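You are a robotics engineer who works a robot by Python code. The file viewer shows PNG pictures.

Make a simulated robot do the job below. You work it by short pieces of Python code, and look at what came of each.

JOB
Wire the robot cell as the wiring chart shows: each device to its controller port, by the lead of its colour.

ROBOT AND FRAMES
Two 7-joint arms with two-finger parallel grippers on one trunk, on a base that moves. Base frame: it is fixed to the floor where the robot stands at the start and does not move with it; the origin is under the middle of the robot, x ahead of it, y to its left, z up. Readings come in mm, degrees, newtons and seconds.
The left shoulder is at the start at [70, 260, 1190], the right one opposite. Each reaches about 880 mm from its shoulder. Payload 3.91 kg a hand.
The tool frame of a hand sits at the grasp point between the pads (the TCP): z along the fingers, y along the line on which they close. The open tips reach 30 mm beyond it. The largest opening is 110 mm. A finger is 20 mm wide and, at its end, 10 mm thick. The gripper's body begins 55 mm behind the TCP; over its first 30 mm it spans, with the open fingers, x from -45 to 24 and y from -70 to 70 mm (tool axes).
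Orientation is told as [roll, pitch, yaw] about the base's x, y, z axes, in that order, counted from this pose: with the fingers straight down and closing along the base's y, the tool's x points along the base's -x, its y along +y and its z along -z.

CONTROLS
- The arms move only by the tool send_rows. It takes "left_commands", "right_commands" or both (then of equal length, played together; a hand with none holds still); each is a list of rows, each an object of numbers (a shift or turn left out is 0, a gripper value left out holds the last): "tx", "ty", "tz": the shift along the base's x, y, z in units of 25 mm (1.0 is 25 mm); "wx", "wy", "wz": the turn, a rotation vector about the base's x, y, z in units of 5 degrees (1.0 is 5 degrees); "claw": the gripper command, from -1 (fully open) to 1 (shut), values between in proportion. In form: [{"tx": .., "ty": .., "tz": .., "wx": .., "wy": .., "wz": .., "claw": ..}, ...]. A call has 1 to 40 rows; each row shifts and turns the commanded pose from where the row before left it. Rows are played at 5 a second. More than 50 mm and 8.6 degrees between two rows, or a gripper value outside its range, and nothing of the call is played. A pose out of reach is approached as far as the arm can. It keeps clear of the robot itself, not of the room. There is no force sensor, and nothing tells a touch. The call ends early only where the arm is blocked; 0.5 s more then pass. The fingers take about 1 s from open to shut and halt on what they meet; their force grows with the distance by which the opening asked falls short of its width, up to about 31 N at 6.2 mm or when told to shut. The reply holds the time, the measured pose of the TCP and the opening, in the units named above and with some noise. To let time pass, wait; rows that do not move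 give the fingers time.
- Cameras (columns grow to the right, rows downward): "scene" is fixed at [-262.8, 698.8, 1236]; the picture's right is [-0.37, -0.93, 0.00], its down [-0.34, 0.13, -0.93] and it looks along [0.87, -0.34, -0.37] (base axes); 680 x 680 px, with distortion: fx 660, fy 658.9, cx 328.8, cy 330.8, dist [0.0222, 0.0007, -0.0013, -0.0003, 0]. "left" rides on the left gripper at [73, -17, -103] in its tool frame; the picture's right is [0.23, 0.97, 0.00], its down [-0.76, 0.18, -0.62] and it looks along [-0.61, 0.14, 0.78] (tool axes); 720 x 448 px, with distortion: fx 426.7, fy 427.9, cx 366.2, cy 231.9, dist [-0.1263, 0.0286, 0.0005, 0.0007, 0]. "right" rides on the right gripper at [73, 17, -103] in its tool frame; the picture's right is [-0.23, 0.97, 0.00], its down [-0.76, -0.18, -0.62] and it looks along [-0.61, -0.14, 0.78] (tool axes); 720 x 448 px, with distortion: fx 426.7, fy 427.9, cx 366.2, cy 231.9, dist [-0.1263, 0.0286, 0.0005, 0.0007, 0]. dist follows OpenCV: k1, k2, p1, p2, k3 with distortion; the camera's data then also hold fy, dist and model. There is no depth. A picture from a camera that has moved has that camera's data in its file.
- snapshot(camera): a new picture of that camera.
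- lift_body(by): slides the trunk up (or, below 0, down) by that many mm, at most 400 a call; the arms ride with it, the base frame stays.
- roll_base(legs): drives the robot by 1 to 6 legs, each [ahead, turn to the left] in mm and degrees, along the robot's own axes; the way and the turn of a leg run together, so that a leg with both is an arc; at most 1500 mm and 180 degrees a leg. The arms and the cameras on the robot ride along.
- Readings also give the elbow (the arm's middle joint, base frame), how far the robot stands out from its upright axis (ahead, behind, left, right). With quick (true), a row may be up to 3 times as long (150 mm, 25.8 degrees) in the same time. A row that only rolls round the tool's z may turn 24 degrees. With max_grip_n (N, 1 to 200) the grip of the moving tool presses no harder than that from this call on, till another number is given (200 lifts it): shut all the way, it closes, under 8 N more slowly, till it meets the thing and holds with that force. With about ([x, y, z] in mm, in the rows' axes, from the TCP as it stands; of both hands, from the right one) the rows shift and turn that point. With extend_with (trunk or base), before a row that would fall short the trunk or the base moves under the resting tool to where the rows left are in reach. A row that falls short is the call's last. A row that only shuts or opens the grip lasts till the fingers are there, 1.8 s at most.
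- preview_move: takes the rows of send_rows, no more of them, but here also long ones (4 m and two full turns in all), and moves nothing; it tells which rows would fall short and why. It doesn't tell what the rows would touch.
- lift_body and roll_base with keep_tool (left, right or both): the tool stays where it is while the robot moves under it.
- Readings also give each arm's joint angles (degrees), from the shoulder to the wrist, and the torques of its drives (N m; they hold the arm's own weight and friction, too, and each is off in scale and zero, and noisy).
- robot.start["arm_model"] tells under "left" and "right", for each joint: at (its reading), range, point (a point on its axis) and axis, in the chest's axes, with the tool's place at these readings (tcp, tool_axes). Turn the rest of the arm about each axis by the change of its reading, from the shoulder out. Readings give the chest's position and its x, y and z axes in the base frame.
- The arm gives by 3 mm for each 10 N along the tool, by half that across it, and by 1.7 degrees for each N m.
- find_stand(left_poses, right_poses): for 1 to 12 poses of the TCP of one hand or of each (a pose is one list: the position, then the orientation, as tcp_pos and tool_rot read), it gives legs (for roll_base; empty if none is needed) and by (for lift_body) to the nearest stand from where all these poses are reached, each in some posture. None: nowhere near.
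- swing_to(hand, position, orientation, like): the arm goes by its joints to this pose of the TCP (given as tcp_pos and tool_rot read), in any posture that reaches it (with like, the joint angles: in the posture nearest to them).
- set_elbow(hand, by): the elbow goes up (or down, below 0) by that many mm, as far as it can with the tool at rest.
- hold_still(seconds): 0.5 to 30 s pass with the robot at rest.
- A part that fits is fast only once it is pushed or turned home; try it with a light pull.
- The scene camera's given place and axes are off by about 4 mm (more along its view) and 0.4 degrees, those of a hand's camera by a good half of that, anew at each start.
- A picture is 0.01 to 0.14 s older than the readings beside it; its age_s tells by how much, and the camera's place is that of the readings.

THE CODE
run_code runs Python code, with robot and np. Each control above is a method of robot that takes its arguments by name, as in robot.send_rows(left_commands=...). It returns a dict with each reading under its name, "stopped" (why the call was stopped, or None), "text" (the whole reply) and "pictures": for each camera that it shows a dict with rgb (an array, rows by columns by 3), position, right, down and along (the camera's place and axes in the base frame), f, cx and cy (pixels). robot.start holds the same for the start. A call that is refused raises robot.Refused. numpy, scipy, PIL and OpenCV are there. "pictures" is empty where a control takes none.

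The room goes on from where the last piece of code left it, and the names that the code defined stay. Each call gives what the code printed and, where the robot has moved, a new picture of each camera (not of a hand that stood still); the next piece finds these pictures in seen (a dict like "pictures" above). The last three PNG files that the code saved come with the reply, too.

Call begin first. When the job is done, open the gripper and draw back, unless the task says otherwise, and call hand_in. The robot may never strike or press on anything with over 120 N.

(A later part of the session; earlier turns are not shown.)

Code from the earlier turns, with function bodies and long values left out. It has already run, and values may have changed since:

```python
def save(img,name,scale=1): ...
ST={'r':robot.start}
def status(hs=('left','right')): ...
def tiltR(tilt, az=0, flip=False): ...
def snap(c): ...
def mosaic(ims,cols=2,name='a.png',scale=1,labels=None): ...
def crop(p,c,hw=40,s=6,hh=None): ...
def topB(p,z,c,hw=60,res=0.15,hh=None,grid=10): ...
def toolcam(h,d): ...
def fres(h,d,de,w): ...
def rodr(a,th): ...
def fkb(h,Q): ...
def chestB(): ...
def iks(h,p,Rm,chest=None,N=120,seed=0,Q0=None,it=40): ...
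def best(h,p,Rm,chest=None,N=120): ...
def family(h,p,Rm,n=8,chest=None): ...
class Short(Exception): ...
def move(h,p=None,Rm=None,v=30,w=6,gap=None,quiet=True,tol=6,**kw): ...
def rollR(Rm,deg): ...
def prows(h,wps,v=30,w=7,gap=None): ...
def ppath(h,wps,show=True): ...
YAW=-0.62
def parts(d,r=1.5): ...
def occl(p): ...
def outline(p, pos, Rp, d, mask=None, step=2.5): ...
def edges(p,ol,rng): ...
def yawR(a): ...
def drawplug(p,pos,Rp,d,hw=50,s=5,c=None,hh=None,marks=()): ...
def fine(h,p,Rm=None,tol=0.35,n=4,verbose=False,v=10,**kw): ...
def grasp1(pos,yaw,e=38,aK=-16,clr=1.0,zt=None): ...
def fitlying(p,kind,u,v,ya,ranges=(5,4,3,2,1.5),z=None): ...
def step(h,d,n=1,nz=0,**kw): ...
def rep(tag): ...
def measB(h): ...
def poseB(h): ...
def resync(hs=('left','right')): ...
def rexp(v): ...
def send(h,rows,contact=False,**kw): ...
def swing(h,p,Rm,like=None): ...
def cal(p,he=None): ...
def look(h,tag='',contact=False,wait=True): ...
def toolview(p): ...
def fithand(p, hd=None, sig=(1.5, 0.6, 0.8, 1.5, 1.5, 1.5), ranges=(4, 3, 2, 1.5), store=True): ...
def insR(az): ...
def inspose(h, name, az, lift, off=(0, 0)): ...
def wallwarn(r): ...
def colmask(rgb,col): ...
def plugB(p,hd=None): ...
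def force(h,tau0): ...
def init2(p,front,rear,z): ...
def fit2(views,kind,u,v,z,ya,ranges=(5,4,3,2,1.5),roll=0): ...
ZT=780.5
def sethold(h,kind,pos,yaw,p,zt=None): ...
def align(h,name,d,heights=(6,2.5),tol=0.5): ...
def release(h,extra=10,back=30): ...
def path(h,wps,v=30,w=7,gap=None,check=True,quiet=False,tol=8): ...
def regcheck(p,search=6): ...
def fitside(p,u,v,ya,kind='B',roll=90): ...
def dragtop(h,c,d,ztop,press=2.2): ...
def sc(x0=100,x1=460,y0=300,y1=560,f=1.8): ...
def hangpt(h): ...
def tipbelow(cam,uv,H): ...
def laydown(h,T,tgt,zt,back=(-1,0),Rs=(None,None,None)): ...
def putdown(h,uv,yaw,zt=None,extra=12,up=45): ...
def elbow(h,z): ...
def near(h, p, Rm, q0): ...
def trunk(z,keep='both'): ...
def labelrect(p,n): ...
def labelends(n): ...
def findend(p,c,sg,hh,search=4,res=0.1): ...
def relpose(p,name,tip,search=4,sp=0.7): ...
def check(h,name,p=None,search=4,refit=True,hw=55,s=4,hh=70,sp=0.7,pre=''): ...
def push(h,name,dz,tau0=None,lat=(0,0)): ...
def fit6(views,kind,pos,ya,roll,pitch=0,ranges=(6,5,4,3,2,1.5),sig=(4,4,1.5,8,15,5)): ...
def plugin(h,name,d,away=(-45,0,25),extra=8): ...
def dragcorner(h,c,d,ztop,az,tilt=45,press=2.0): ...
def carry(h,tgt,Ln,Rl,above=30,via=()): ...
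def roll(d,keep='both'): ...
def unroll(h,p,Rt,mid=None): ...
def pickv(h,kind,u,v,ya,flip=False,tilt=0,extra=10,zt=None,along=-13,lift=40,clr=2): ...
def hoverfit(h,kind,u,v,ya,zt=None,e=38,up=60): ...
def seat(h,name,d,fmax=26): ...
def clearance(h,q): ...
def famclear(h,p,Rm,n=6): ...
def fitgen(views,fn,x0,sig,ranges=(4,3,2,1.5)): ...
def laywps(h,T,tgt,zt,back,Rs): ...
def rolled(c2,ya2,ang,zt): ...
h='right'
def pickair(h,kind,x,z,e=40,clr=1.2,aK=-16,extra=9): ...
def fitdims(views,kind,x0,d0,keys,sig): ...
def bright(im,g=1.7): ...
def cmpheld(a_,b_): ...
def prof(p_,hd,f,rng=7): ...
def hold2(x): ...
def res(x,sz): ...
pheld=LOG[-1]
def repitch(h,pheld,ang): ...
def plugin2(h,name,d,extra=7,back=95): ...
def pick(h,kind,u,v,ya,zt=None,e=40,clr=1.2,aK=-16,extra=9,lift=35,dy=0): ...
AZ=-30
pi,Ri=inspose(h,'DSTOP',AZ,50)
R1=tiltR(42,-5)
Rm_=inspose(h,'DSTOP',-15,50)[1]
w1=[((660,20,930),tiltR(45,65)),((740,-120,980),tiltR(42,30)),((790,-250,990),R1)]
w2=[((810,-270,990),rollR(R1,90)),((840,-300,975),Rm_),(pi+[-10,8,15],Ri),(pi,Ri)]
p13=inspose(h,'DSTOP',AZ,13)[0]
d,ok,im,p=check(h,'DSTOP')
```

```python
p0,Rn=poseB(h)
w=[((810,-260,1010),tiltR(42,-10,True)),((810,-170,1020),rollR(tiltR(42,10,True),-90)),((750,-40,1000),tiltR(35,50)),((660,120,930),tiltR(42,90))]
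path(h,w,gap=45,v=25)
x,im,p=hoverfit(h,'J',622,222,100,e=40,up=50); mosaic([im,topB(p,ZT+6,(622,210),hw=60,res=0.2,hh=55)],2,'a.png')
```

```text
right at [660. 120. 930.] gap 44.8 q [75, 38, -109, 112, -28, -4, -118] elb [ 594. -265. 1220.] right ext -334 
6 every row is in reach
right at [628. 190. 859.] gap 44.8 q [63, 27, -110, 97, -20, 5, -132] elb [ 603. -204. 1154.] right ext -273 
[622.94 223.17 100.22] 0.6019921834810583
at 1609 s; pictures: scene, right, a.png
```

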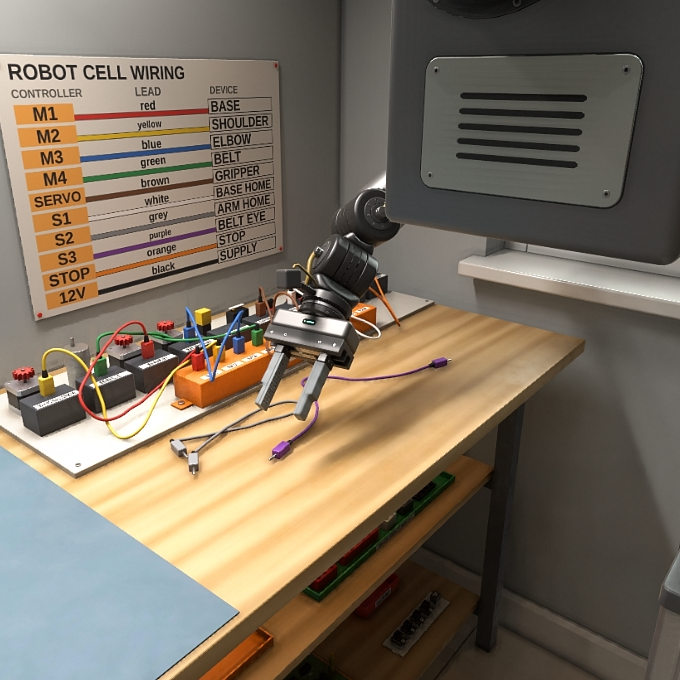

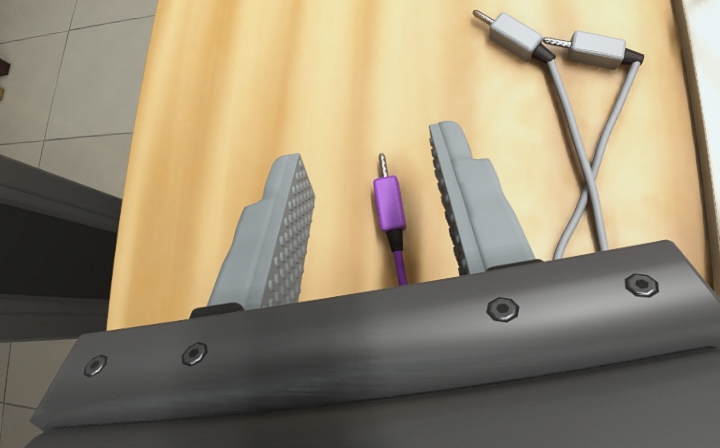

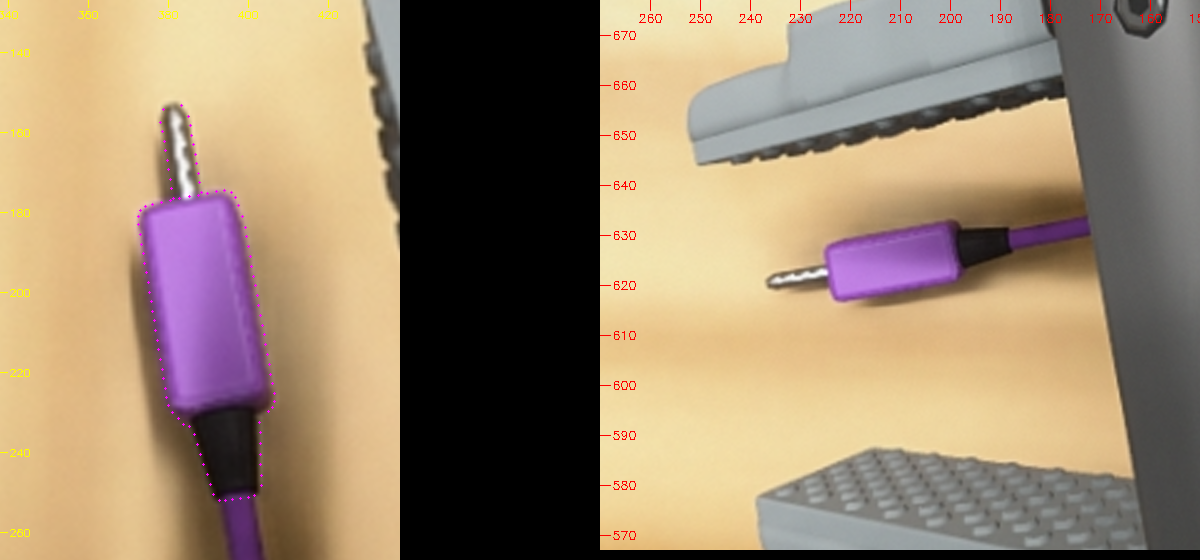

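```python
ims=pick(h,'J',*x); mosaic(ims,2,'b.png')
AZ=15; pi,Ri=inspose(h,'BELT EYE',AZ,50); R1=tiltR(45,35)
w=[((660,150,930),tiltR(45,80)),((760,60,1010),R1),((820,30,1020),rollR(R1,90)),((875,25,985),Ri),(pi,Ri)]
if ppath(h,w+[(pi+[0,0,-65],Ri)]):
    path(h,w,v=15); p13=inspose(h,'BELT EYE',AZ,13)[0]; path(h,[(p13,Ri,7)])
    d,ok,im,p=check(h,'BELT EYE'); s_=snap('scene'); mosaic([bright(im,1.3),crop(s_,(280,320),100,2.8,100)],2,'a.png')
```

```text
lying [622.69 223.41 100.28] 0.63 tool-G [ 0.3   0.49 23.22]
  lying [622.91 223.55 100.26] 0.42 tool-G [1.1  0.81 7.96]
  lying [623.14 223.25 100.31] 0.44 tool-G [1.39 0.5  0.08]
  held gap 11.1 shift [ 0.1  -0.22 -0.04 -0.01  0.   -0.14] 0.38 [ 3.61  0.25 38.87]
  free pitch 0.4 0.36
34 every row is in reach
right at [887.  28. 925.] gap 11.1 q [57, 30, -72, 86, -41, -43, 96] elb [ 586. -224. 1144.] right ext -296 
right at [887.  28. 888.] gap 11.1 q [55, 30, -76, 82, -33, -41, 92] elb [ 579. -216. 1131.] right ext -290 
BELT EYE id445 TIP [-0.61  1.   13.37] corr [-0.2  0.2 -0.4] socks 0 labs 4 rms 0.4 slip [-0.1  0.1]
at 1631 s; pictures: scene, right, b.png, a.png
```

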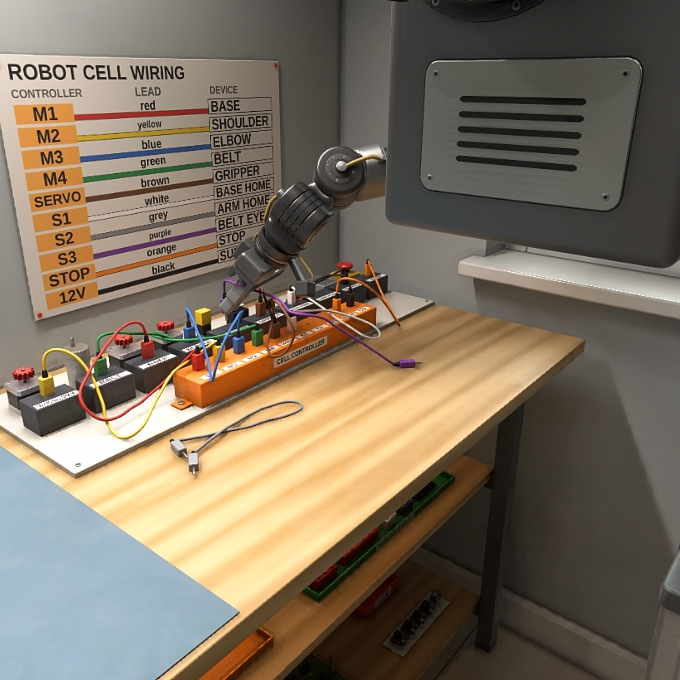

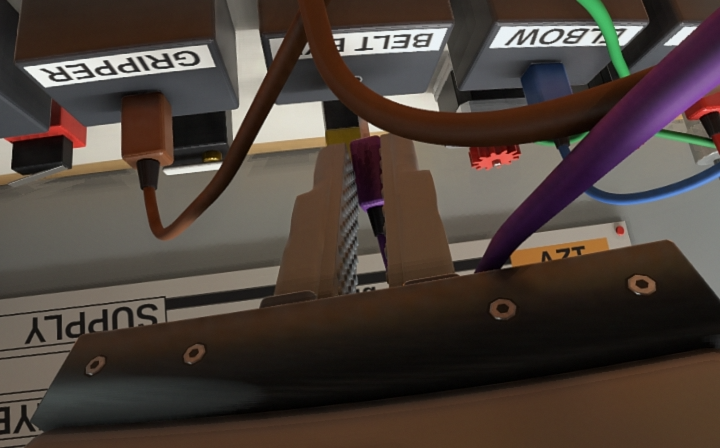

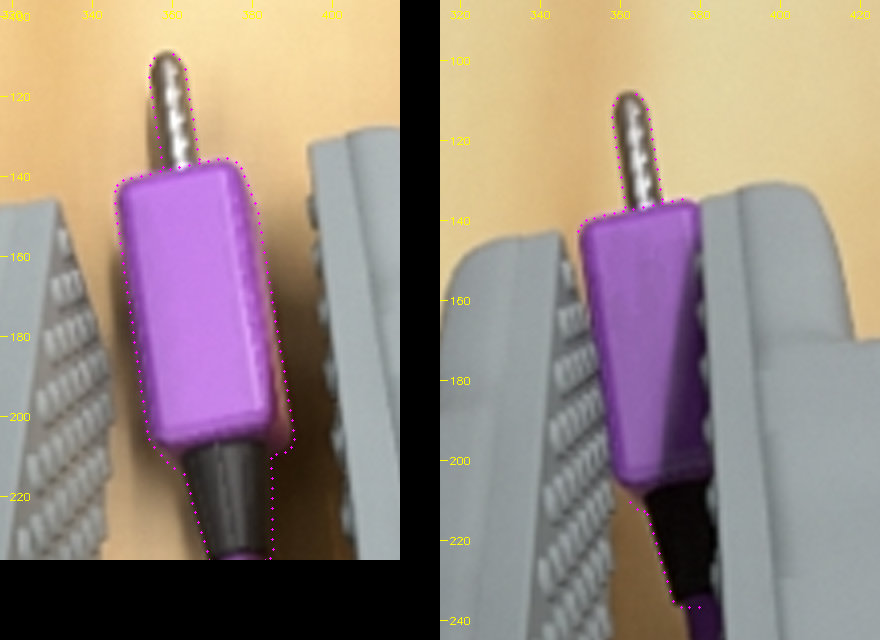

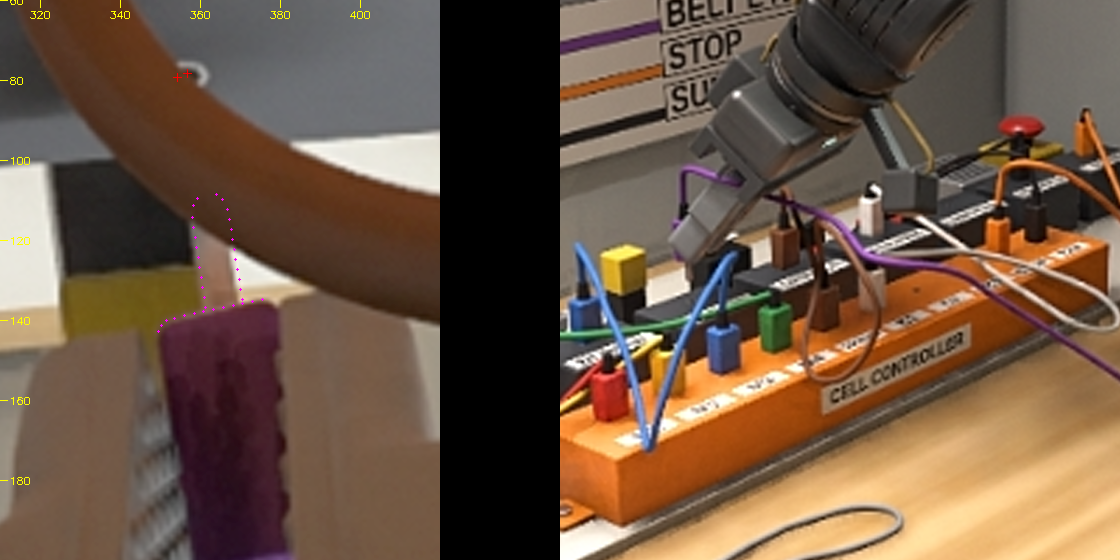

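```python
d,im=align(h,'BELT EYE',d); save(bright(im,1.3),'a.png')
```

```text
BELT EYE id446 TIP [0.16 0.7  6.27] corr [0.1 0.3 0.3] socks 1* labs 4 rms 0.4 slip [0.2 0. ]
BELT EYE id447 TIP [ 0.01 -0.57  2.03] corr [ 0.4 -0.1 -0.2] socks 0 labs 5 rms 0.4 slip [0.1 0.1]
BELT EYE id448 TIP [-0.34  0.26  1.77] corr [0.2 0.  0.1] socks 0 labs 5 rms 0.5 slip [0.  0.1]
at 1634 s; pictures: scene, right, a.png
```

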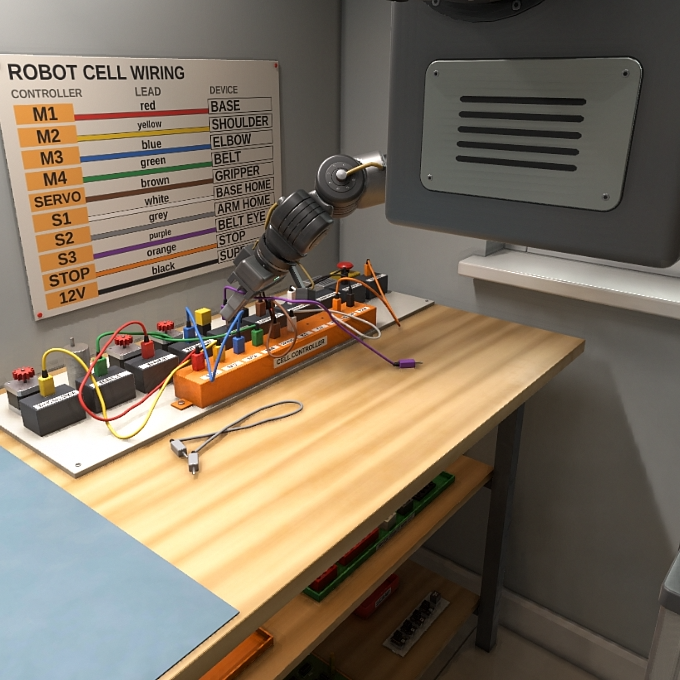

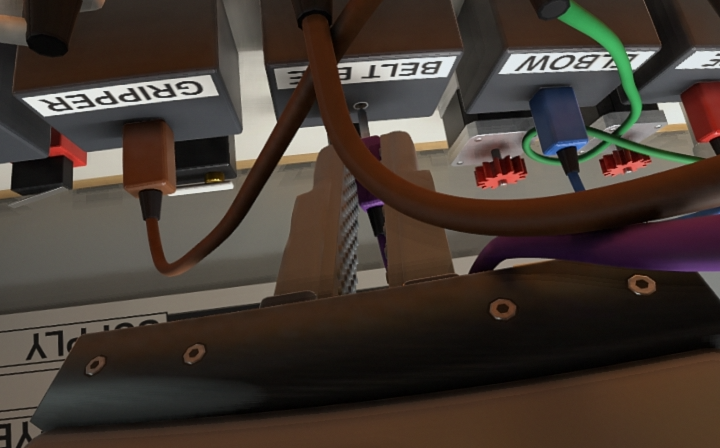

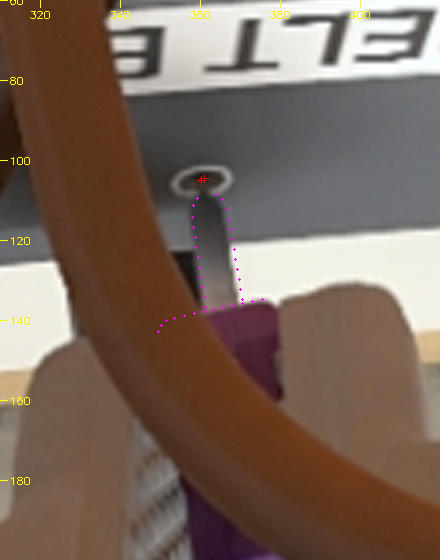

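```python
ims=[im]+seat(h,'BELT EYE',d); a=release(h,7,back=45)
p0,Rn=poseB(h); move(h,p0-Rn[:,2]*55,v=10)
mosaic([bright(i,1.3) for i in ims[:2]+[ims[-1]]],3,'a.png')
```

```text
lag [-0.7  1.4  0.5] F [ 1.  1. -2.] BELT EYE id449 TIP [-1.07  0.22 -2.52] corr [-0.  -0.2 -0.3] socks 0 labs 5 rms 0.4 slip [0.1 0.1]
  lag [-0.5  1.5  0.9] F [-0. -1.  1.] BELT EYE id450 TIP [-0.96  0.2  -6.54] corr [-0.3 -0.2 -0.3] socks 0 labs 5 rms 0.4 slip [0. 0.]
  lag [-1.6  1.3  3. ] F [-0. -2.  3.] BELT EYE id451 TIP [-1.07  0.2  -7.46] corr [ 0.5  0.1 -0.5] socks 0 labs 5 rms 0.4 slip [ 0.1 -0. ]
  lag [-1.3  2.   4.9] F [-1. -2.  7.] BELT EYE id452 TIP [-0.95  0.21 -8.46] corr [ 0.1 -0.6 -0.4] socks 0 labs 5 rms 0.5 slip [0.1 0. ]
  lag [-1.2  1.2  6.5] F [-2. -3. 10.] BELT EYE id453 TIP [-0.95  0.21 -9.52] corr [ 0.   0.2 -0.1] socks 0 labs 5 rms 0.4 slip [ 0.2 -0. ]
  lag [-1.3  0.9  5.4] F [-3. -2.  9.] BELT EYE id454 TIP [ -1.14   0.14 -13.39] corr [-0.   0.2  0.2] socks 0 labs 4 rms 0.3 slip [ 0.1 -0.1]
  lag [-1.3  0.8  6.7] F [-4. -1. 11.] BELT EYE id455 TIP [ -1.12   0.15 -13.44] corr [0.  0.2 0.2] socks 0 labs 4 rms 0.3 slip [ 0.2 -0.1]
  lag [-1.6  0.7 -2.5] F [ 0. -0. -8.] BELT EYE id456 TIP [ -1.34   0.09 -13.34] corr [0.6 0.4 0.3] socks 0 labs 4 rms 0.5 slip [ 0.1 -0.1]
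SEATED BELT EYE home -13.44 on pull -13.34
at 1651 s; pictures: scene, right, a.png
```

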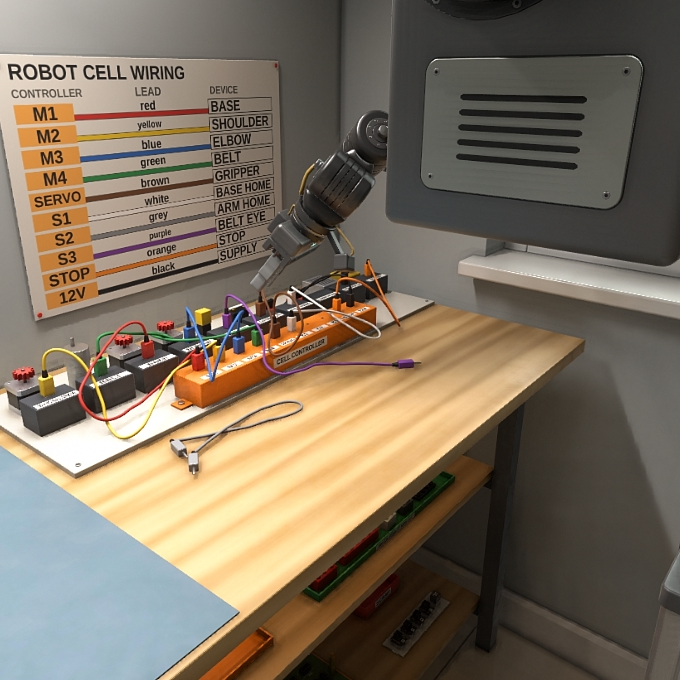

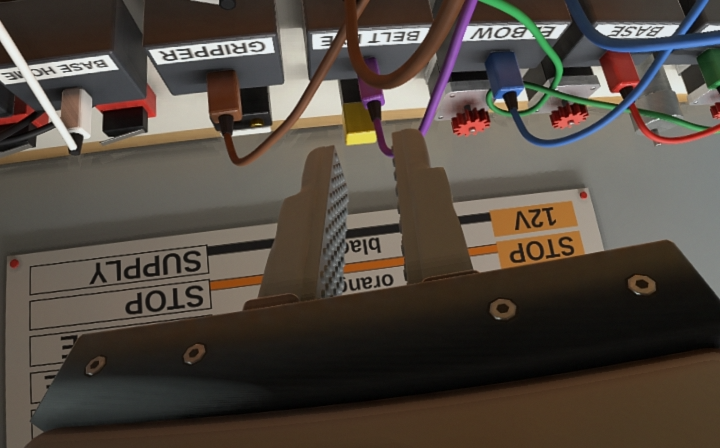

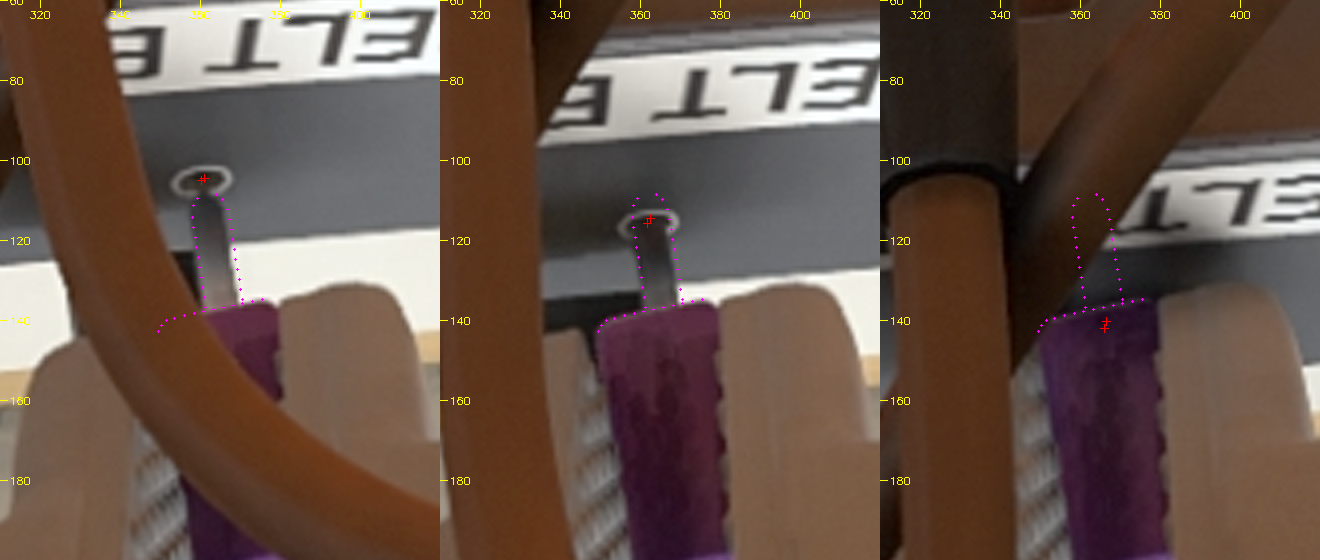

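```python
p0,Rn=poseB(h)
w=[((815,-10,1000),tiltR(42,10,True)),((810,-40,1010),rollR(tiltR(42,10,True),-90)),((750,-70,980),tiltR(25,10)),((650,-70,900),tiltR(5,-60))]
path(h,w,gap=70,v=25)
p=look(h); save(topB(p,ZT+6,(640,-70),hw=80,res=0.2,hh=60),'a.png')
for (u,v,ya) in [(700,-120,-60),(720,-100,-40),(730,-60,-20),(700,-140,-75),(660,-120,-75)]:
    G,RG=grasp1([u,v],ya,40); b=best(h,G,RG); print((u,v,ya),None if b is None else (np.round(b[0]).astype(int).tolist(),int(b[1])))
```

```text
right at [650. -70. 900.] gap 69.5 q [81, 37, -112, 115, -71, -21, 46] elb [ 607. -265. 1256.] right ext -333 
(700, -120, -60) ([33, 32, -80, 97, -2, -106, -51], 8)
(720, -100, -40) ([44, 35, -100, 101, -1, -95, -51], 20)
(730, -60, -20) ([61, 26, -121, 102, -53, -84, 3], 26)
(700, -140, -75) ([29, 28, -69, 90, 0, -111, -52], 3)
(660, -120, -75) None
at 1660 s; pictures: scene, right, a.png
```

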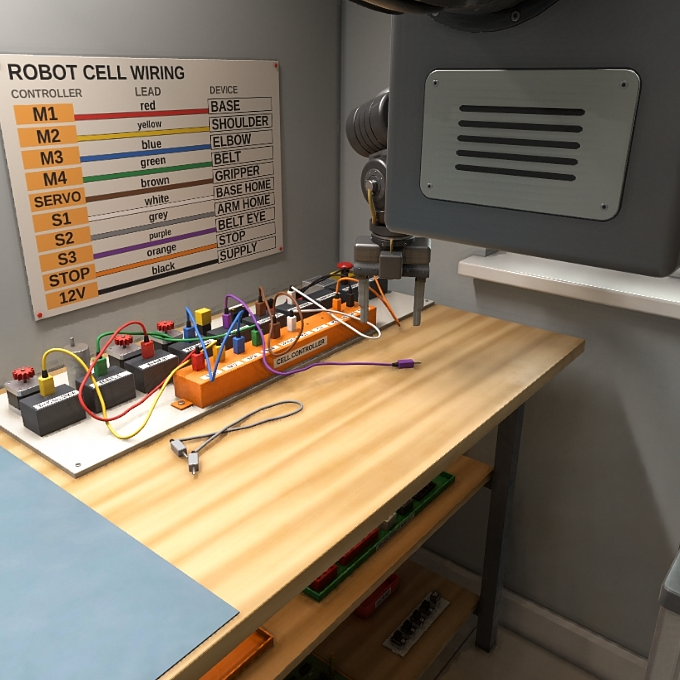

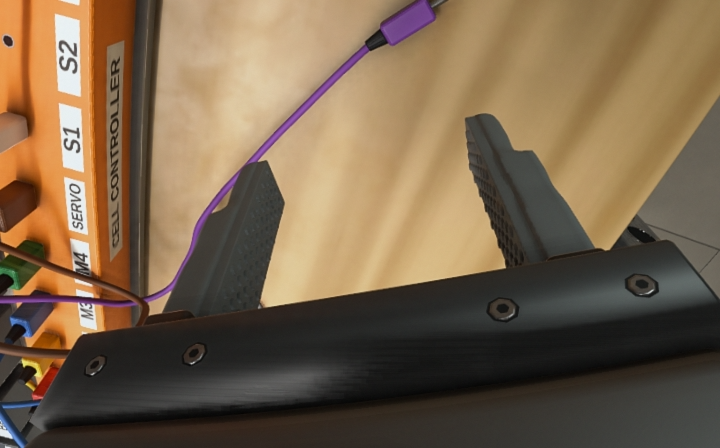

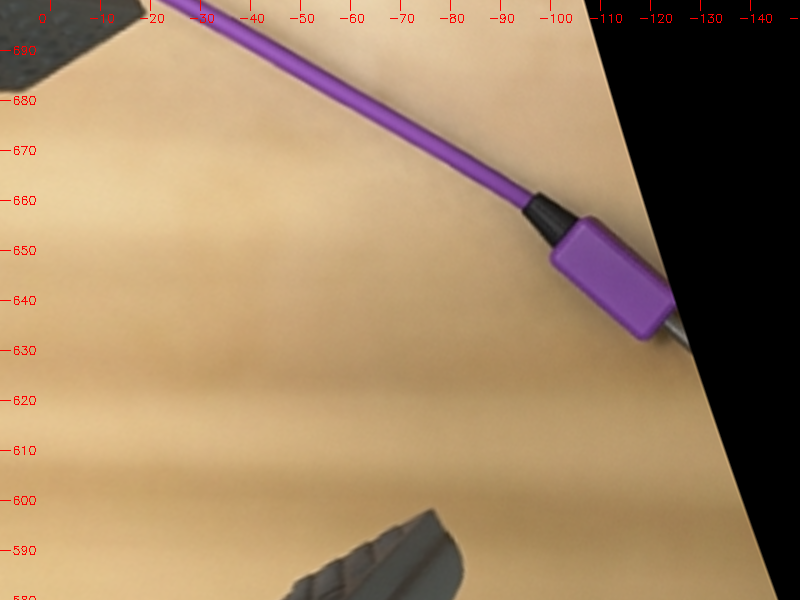

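```python
path(h,[((645,-112,870),tiltR(0,-120))],gap=40); p=look(h); x,er,im=fitlying(p,'J',636,-122,-132); print(x,er)
im0=pickv(h,'J',*x,extra=10,clr=2.5,along=-12,lift=20)
putdown(h,(735,-65),-22,up=40)
x,im,p=hoverfit(h,'J',735,-65,-22,e=40,up=45); mosaic([im0,im,topB(p,ZT+6,(720,-55),hw=55,res=0.2,hh=55)],3,'a.png')
```

```text
right at [ 645. -112.  870.] gap 39.6 q [73, 46, -107, 108, -65, -20, 89] elb [ 561. -305. 1234.] right ext -379 
[ 635.67 -123.39 -130.94] 0.5370626591693042
right at [ 644. -114.  835.] gap 31.5 q [68, 45, -106, 103, -62, -22, 94] elb [ 558. -304. 1213.] right ext -375 
  lying [ 635.98 -123.37 -131.66] 0.6
  gap 10.9
10 every row is in reach
right at [705. -53. 853.] gap 45.0 q [76, 5, -146, 105, -84, -65, 63] elb [ 658.  -72. 1204.] right ext -137 
[736.22 -67.36 -12.48] 0.2378536077674867
at 1681 s; pictures: scene, right, a.png
```

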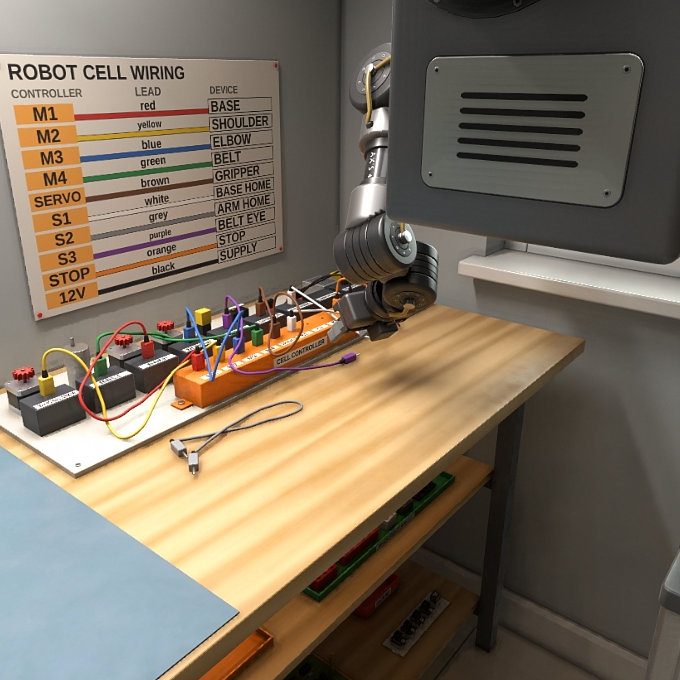

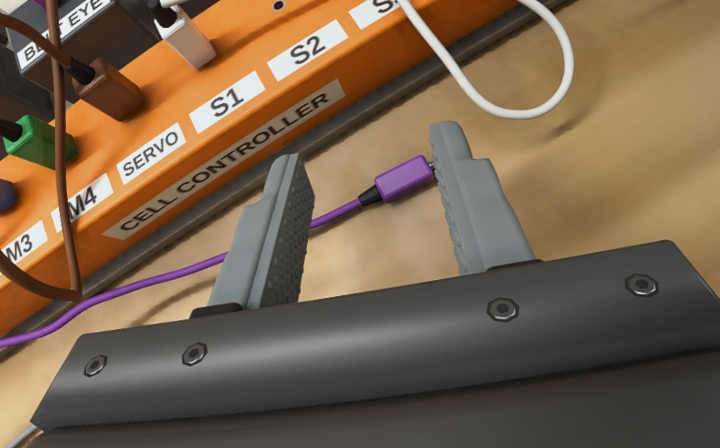

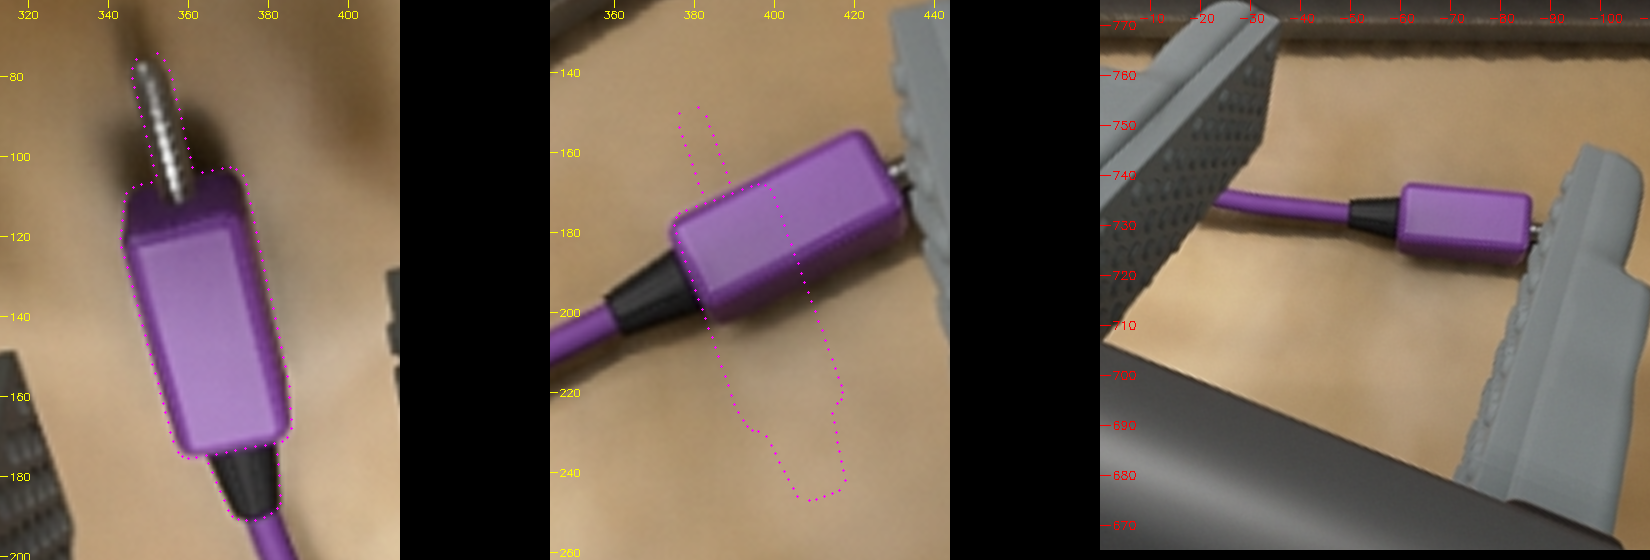

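```python
x,er,im=fitlying(p,'J',728.5,-86,-94); print(x,er)
c=np.r_[x[:2],0]-13*yawR(x[2])[:,0]; G=np.r_[c[:2],813]; Rm=tiltR(0,x[2],True)
w0=[((720,-60,890),tiltR(10,10))]
wc=[((670,-40,870),tiltR(0,-125,True)),((620,50,880),tiltR(0,180,True)),((605,150,870),tiltR(0,135,True)),((605,200,850),tiltR(0,120,True))]
if ppath(h,w0+[(G+[0,0,50],Rm),(G,Rm)]+wc):
    path(h,w0,gap=40,w=8)
    im0=pickv(h,'J',*x,flip=True,extra=10,clr=2.5,lift=30)
    path(h,wc,v=14,w=6); putdown(h,(598,212),120,up=45,extra=14)
    p=look(h); save(topB(p,ZT+6,(610,195),hw=60,res=0.2,hh=50),'a.png')
```

```text
[727.08 -85.06 -99.02] 0.6014804204216649
33 every row is in reach
right at [720. -60. 890.] gap 39.7 q [90, 32, -131, 104, -44, -19, -33] elb [ 625. -241. 1306.] right ext -315 
right at [729. -72. 835.] gap 32.0 q [80, 29, -125, 87, -50, -7, -114] elb [ 629. -217. 1255.] right ext -297 
  lying [729.05 -85.52 -97.95] 0.62
  gap 10.9
right at [605. 200. 850.] gap 10.9 q [72, -2, -111, 95, -71, -20, 66] elb [ 651.  -14. 1195.] right ext -114
at 1703 s; pictures: scene, right, a.png
```

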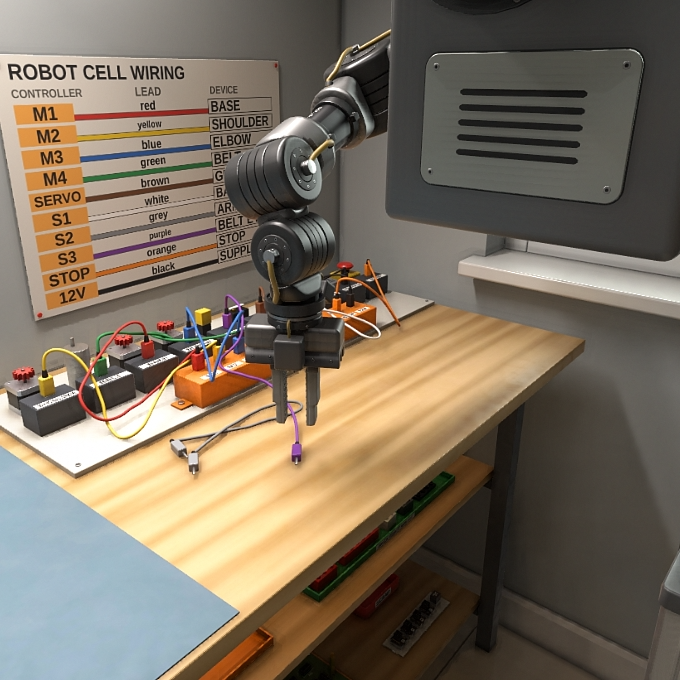

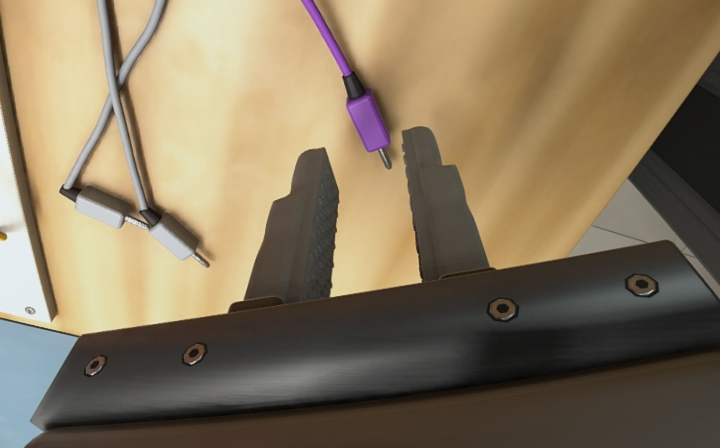

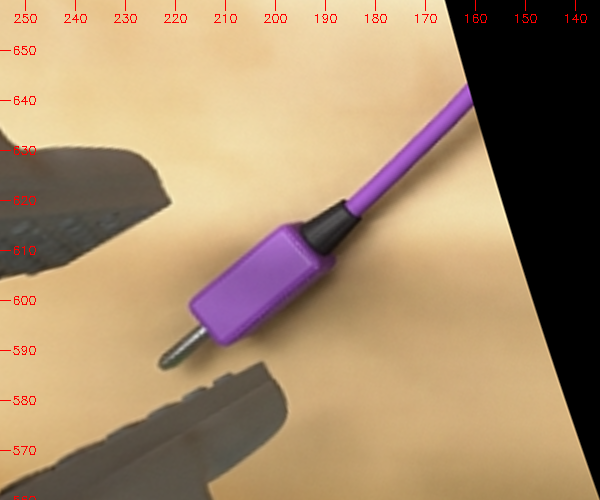

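```python
x,er,im=fitlying(p,'J',595,213,130); print(x,er)
G,RG=grasp1(x[:2],x[2],40)
w=[((610,195,900),tiltR(0,-50)),((625,180,920),tiltR(5,30)),((625,175,900),tiltR(25,100)),(G+[0,0,50],RG)]
if ppath(h,w+[(G,RG)]):
    path(h,w,gap=36,w=8); p=look(h); x,er,im=fitlying(p,'J',*x); print(x,er)
    ims=pick(h,'J',*x); mosaic([im]+ims,3,'a.png')
```

```text
[595.51 212.11 129.29] 0.3265793642122721
33 every row is in reach
right at [616. 187. 858.] gap 35.7 q [76, 14, -129, 85, -18, 32, -142] elb [ 650. -122. 1210.] right ext -196 
[597.67 212.47 129.51] 0.47126866587500693
  lying [598.08 212.97 129.88] 0.41 tool-G [ 1.13  1.51 21.14]
  lying [597.2  213.69 129.83] 0.37 tool-G [0.46 1.75 8.27]
  lying [597.69 213.27 129.89] 0.41 tool-G [1.35 0.34 0.15]
  held gap 11.1 shift [ 0.83 -0.23 -0.04 -0.    0.01 -0.18] 0.38 [ 4.31  0.27 39.91]
  free pitch 1.1 0.33
at 1717 s; pictures: scene, right, a.png
```

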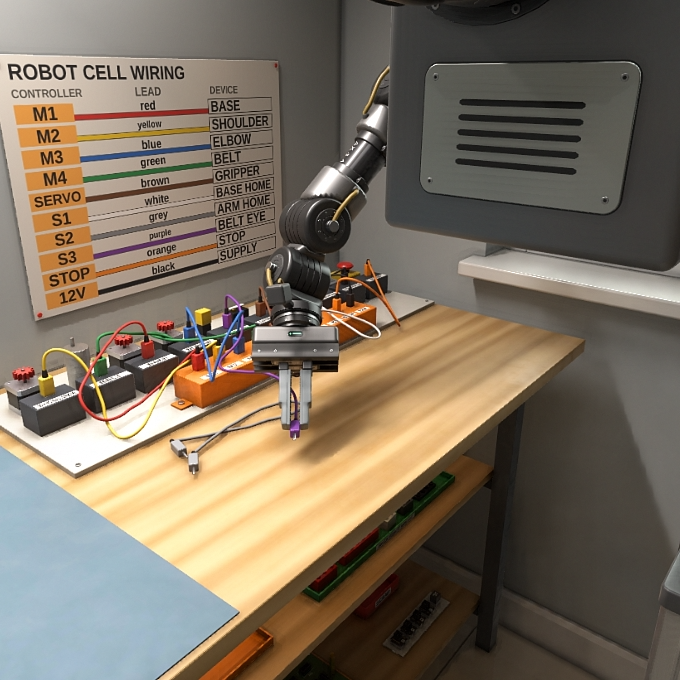

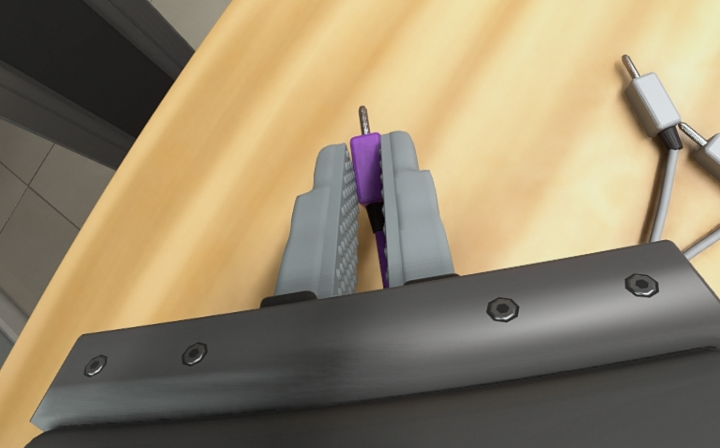

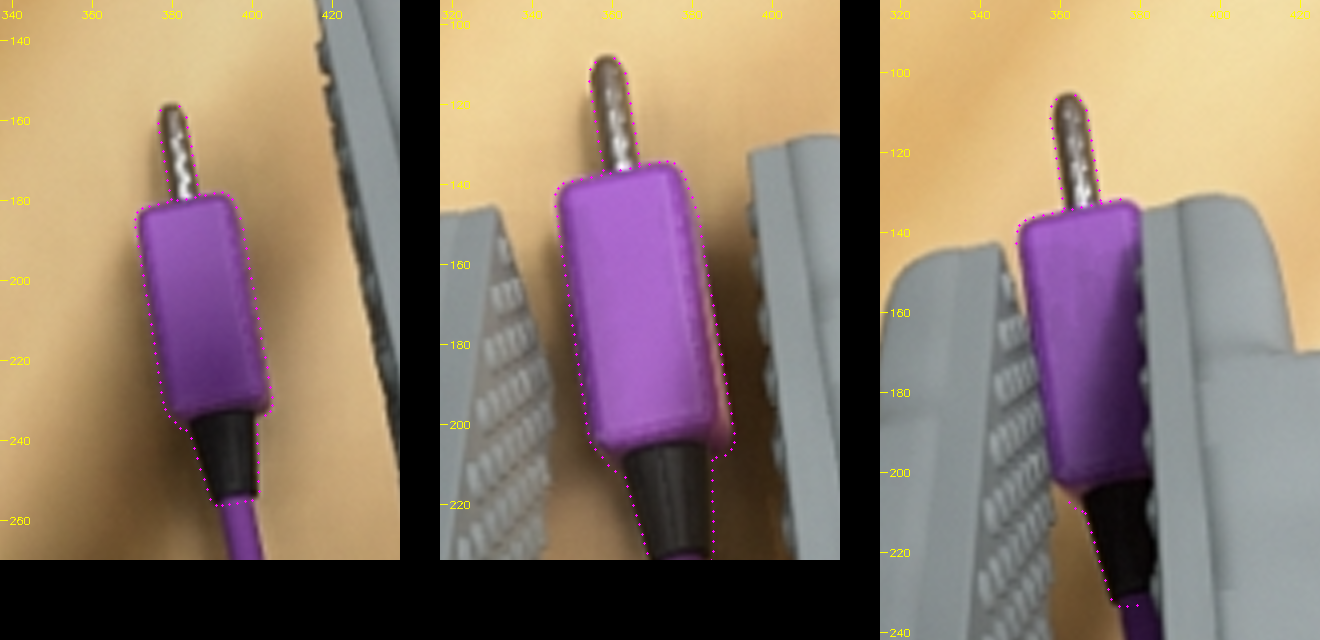

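```python
repitch(h,pheld,0.8)
AZ=YAW; pi,Ri=inspose(h,'S3',AZ,50); R1=tiltR(48,35)
w=[((680,140,960),tiltR(45,95)),((790,20,1080),tiltR(50,50)),((810,-50,1070),R1),((795,-80,1020),rollR(R1,90)),((770,-82,970),Ri),(pi+[-30,25,0],Ri)]
if ppath(h,w+[(pi+[0,0,-65],Ri)]):
    path(h,w[:3],v=15); path(h,w[3:],v=15); p=look(h); s_=snap('scene'); save(crop(s_,(300,320),100,4.5,80),'a.png')
```

```text
repitch [-0.13 -0.04 -0.02 -0.01  0.   -0.01] 0.34 [ 4.26  0.32 39.89]
39 every row is in reach
right at [ 810.  -50. 1070.] gap 11.1 q [93, 56, -113, 114, -23, -20, -81] elb [ 528. -351. 1329.] right ext -426 
right at [763. -80. 927.] gap 11.1 q [64, 49, -96, 112, -39, -56, 127] elb [ 537. -319. 1210.] right ext -385
at 1731 s; pictures: scene, right, a.png
```

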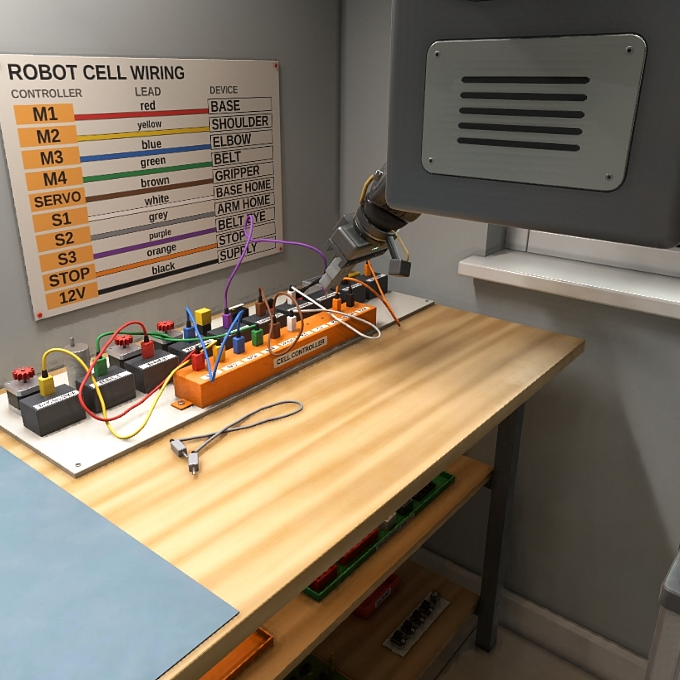

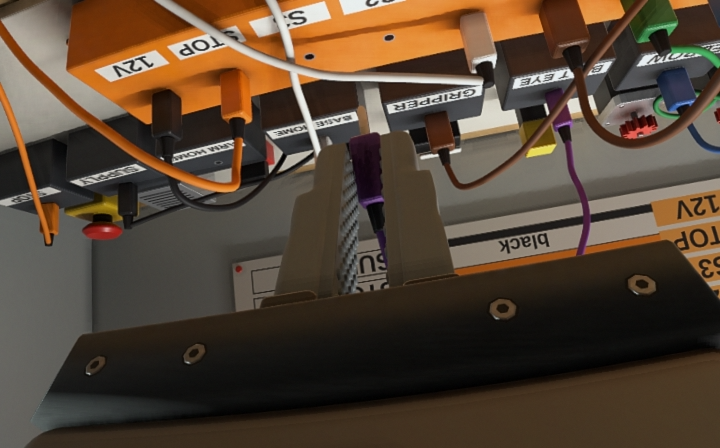

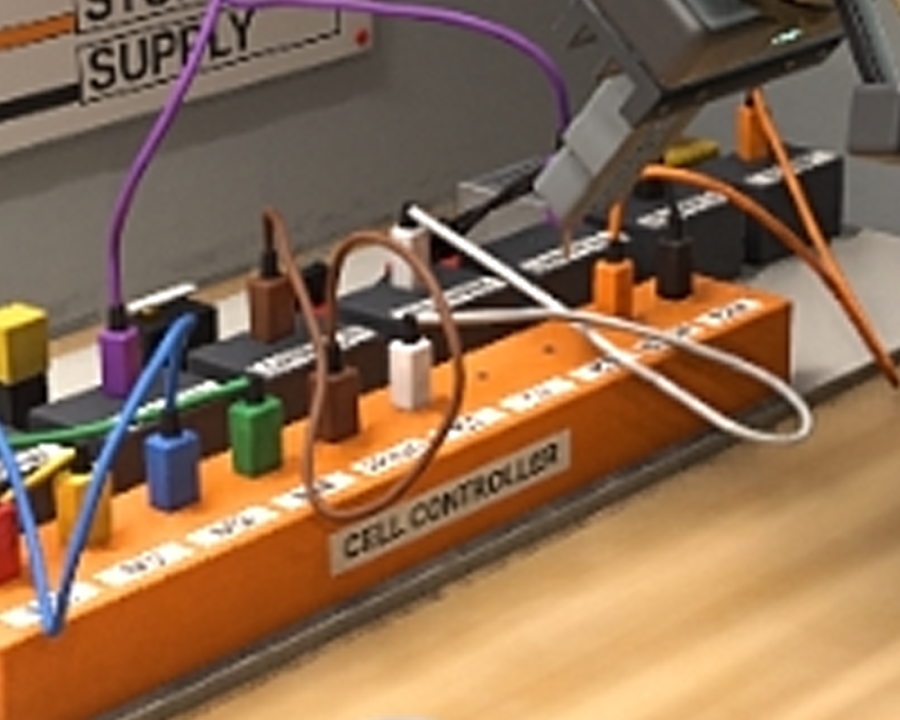

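```python
p8=inspose(h,'S3',AZ,7)[0]
path(h,[(pi+[8,10,0],Ri,10),(p8+[8,8,0],Ri,6),(p8,Ri,3)])
d,ok,im,p=check(h,'S3'); s_=snap('scene'); mosaic([bright(im,1.3),crop(s_,(330,310),55,5.1,55)],2,'a.png')
```

```text
right at [ 793. -105.  884.] gap 11.1 q [60, 49, -97, 101, -24, -49, 113] elb [ 526. -320. 1190.] right ext -388 
S3 id472 TIP [-0.01  0.86  6.54] corr [-0.1  0.4  0. ] socks 2* labs 6 rms 0.5 slip [0.  0.2]
at 1735 s; pictures: scene, right, a.png
```

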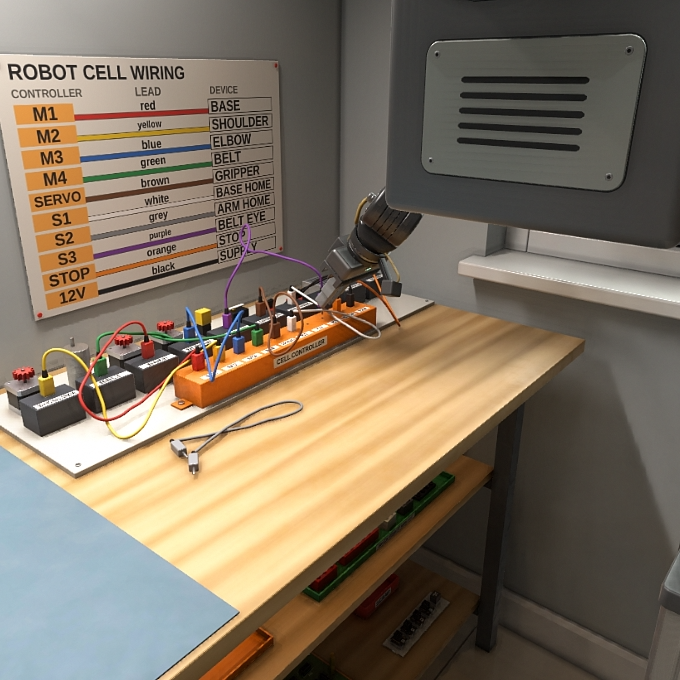

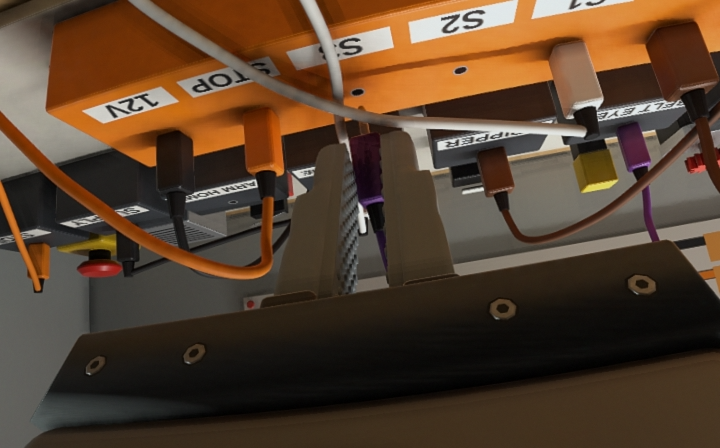

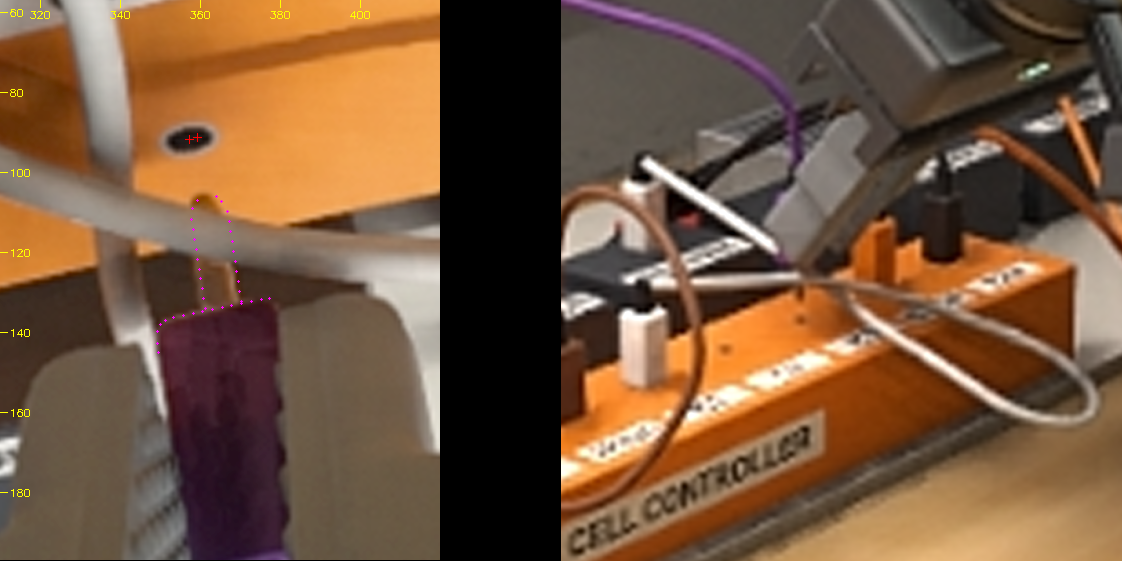

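```python
d,im=align(h,'S3',d+[0.4,0,0],heights=(2.5,)); ims=[im]+seat(h,'S3',d)
mosaic([bright(i,1.3) for i in ims[:2]+[ims[-1]]],3,'a.png')
```

```text
S3 id473 TIP [ 0.02 -0.28  3.  ] corr [ 0.2  0.2 -0.4] socks 1 labs 7 rms 0.5 slip [-0.2  0.1]
  lag [ 0.2  2.  -0.5] F [-2.  2.  1.] S3 id474 TIP [-0.19  0.48 -2.8 ] corr [ 0.2 -0.3  0.6] socks 1 labs 9 rms 0.6 slip [-0.2  0. ]
  lag [-0.2  1.7  2.9] F [-3.  1.  6.] S3 id475 TIP [-0.32  0.47 -4.45] corr [ 0.3 -0.2  0. ] socks 1 labs 9 rms 0.5 slip [-0.2 -0. ]
  lag [-0.5  2.2  3.7] F [-5.  1.  8.] S3 id476 TIP [-0.39  0.5  -7.75] corr [ 0.5 -0.5  0.4] socks 1 labs 10 rms 0.7 slip [-0.2 -0.1]
  lag [-0.1  2.5  6. ] F [-1.  1.  7.] S3 id477 TIP [-0.38  0.5  -8.96] corr [ 0.  -0.8 -0.2] socks 1 labs 10 rms 0.6 slip [-0.3 -0.1]
  lag [-0.9  2.1  5.3] F [-5. -1. 11.] S3 id478 TIP [ -0.4    0.46 -12.35] corr [ 0.8 -0.3  0.2] socks 1 labs 11 rms 0.6 slip [ 0.3 -0. ]
  lag [-0.7  2.1  7.7] F [-6.  0. 16.] S3 id479 TIP [ -0.41   0.46 -13.22] corr [ 0.3 -0.4 -0.2] socks 1 labs 11 rms 0.6 slip [ 0.2 -0. ]
  lag [-0.7  2.2  8.5] F [-5. -0. 16.] S3 id480 TIP [ -0.42   0.45 -13.41] corr [ 0.3 -0.4 -0.2] socks 1 labs 10 rms 0.6 slip [ 0.3 -0. ]
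  lag [ 0.5  1.7 -1. ] F [-0.  2. -6.] S3 id481 TIP [ -0.5    0.45 -13.23] corr [-0.  -0.1 -0.7] socks 1 labs 11 rms 0.6 slip [ 0.2 -0. ]
SEATED S3 home -13.41 on pull -13.23
at 1749 s; pictures: scene, right, a.png
```

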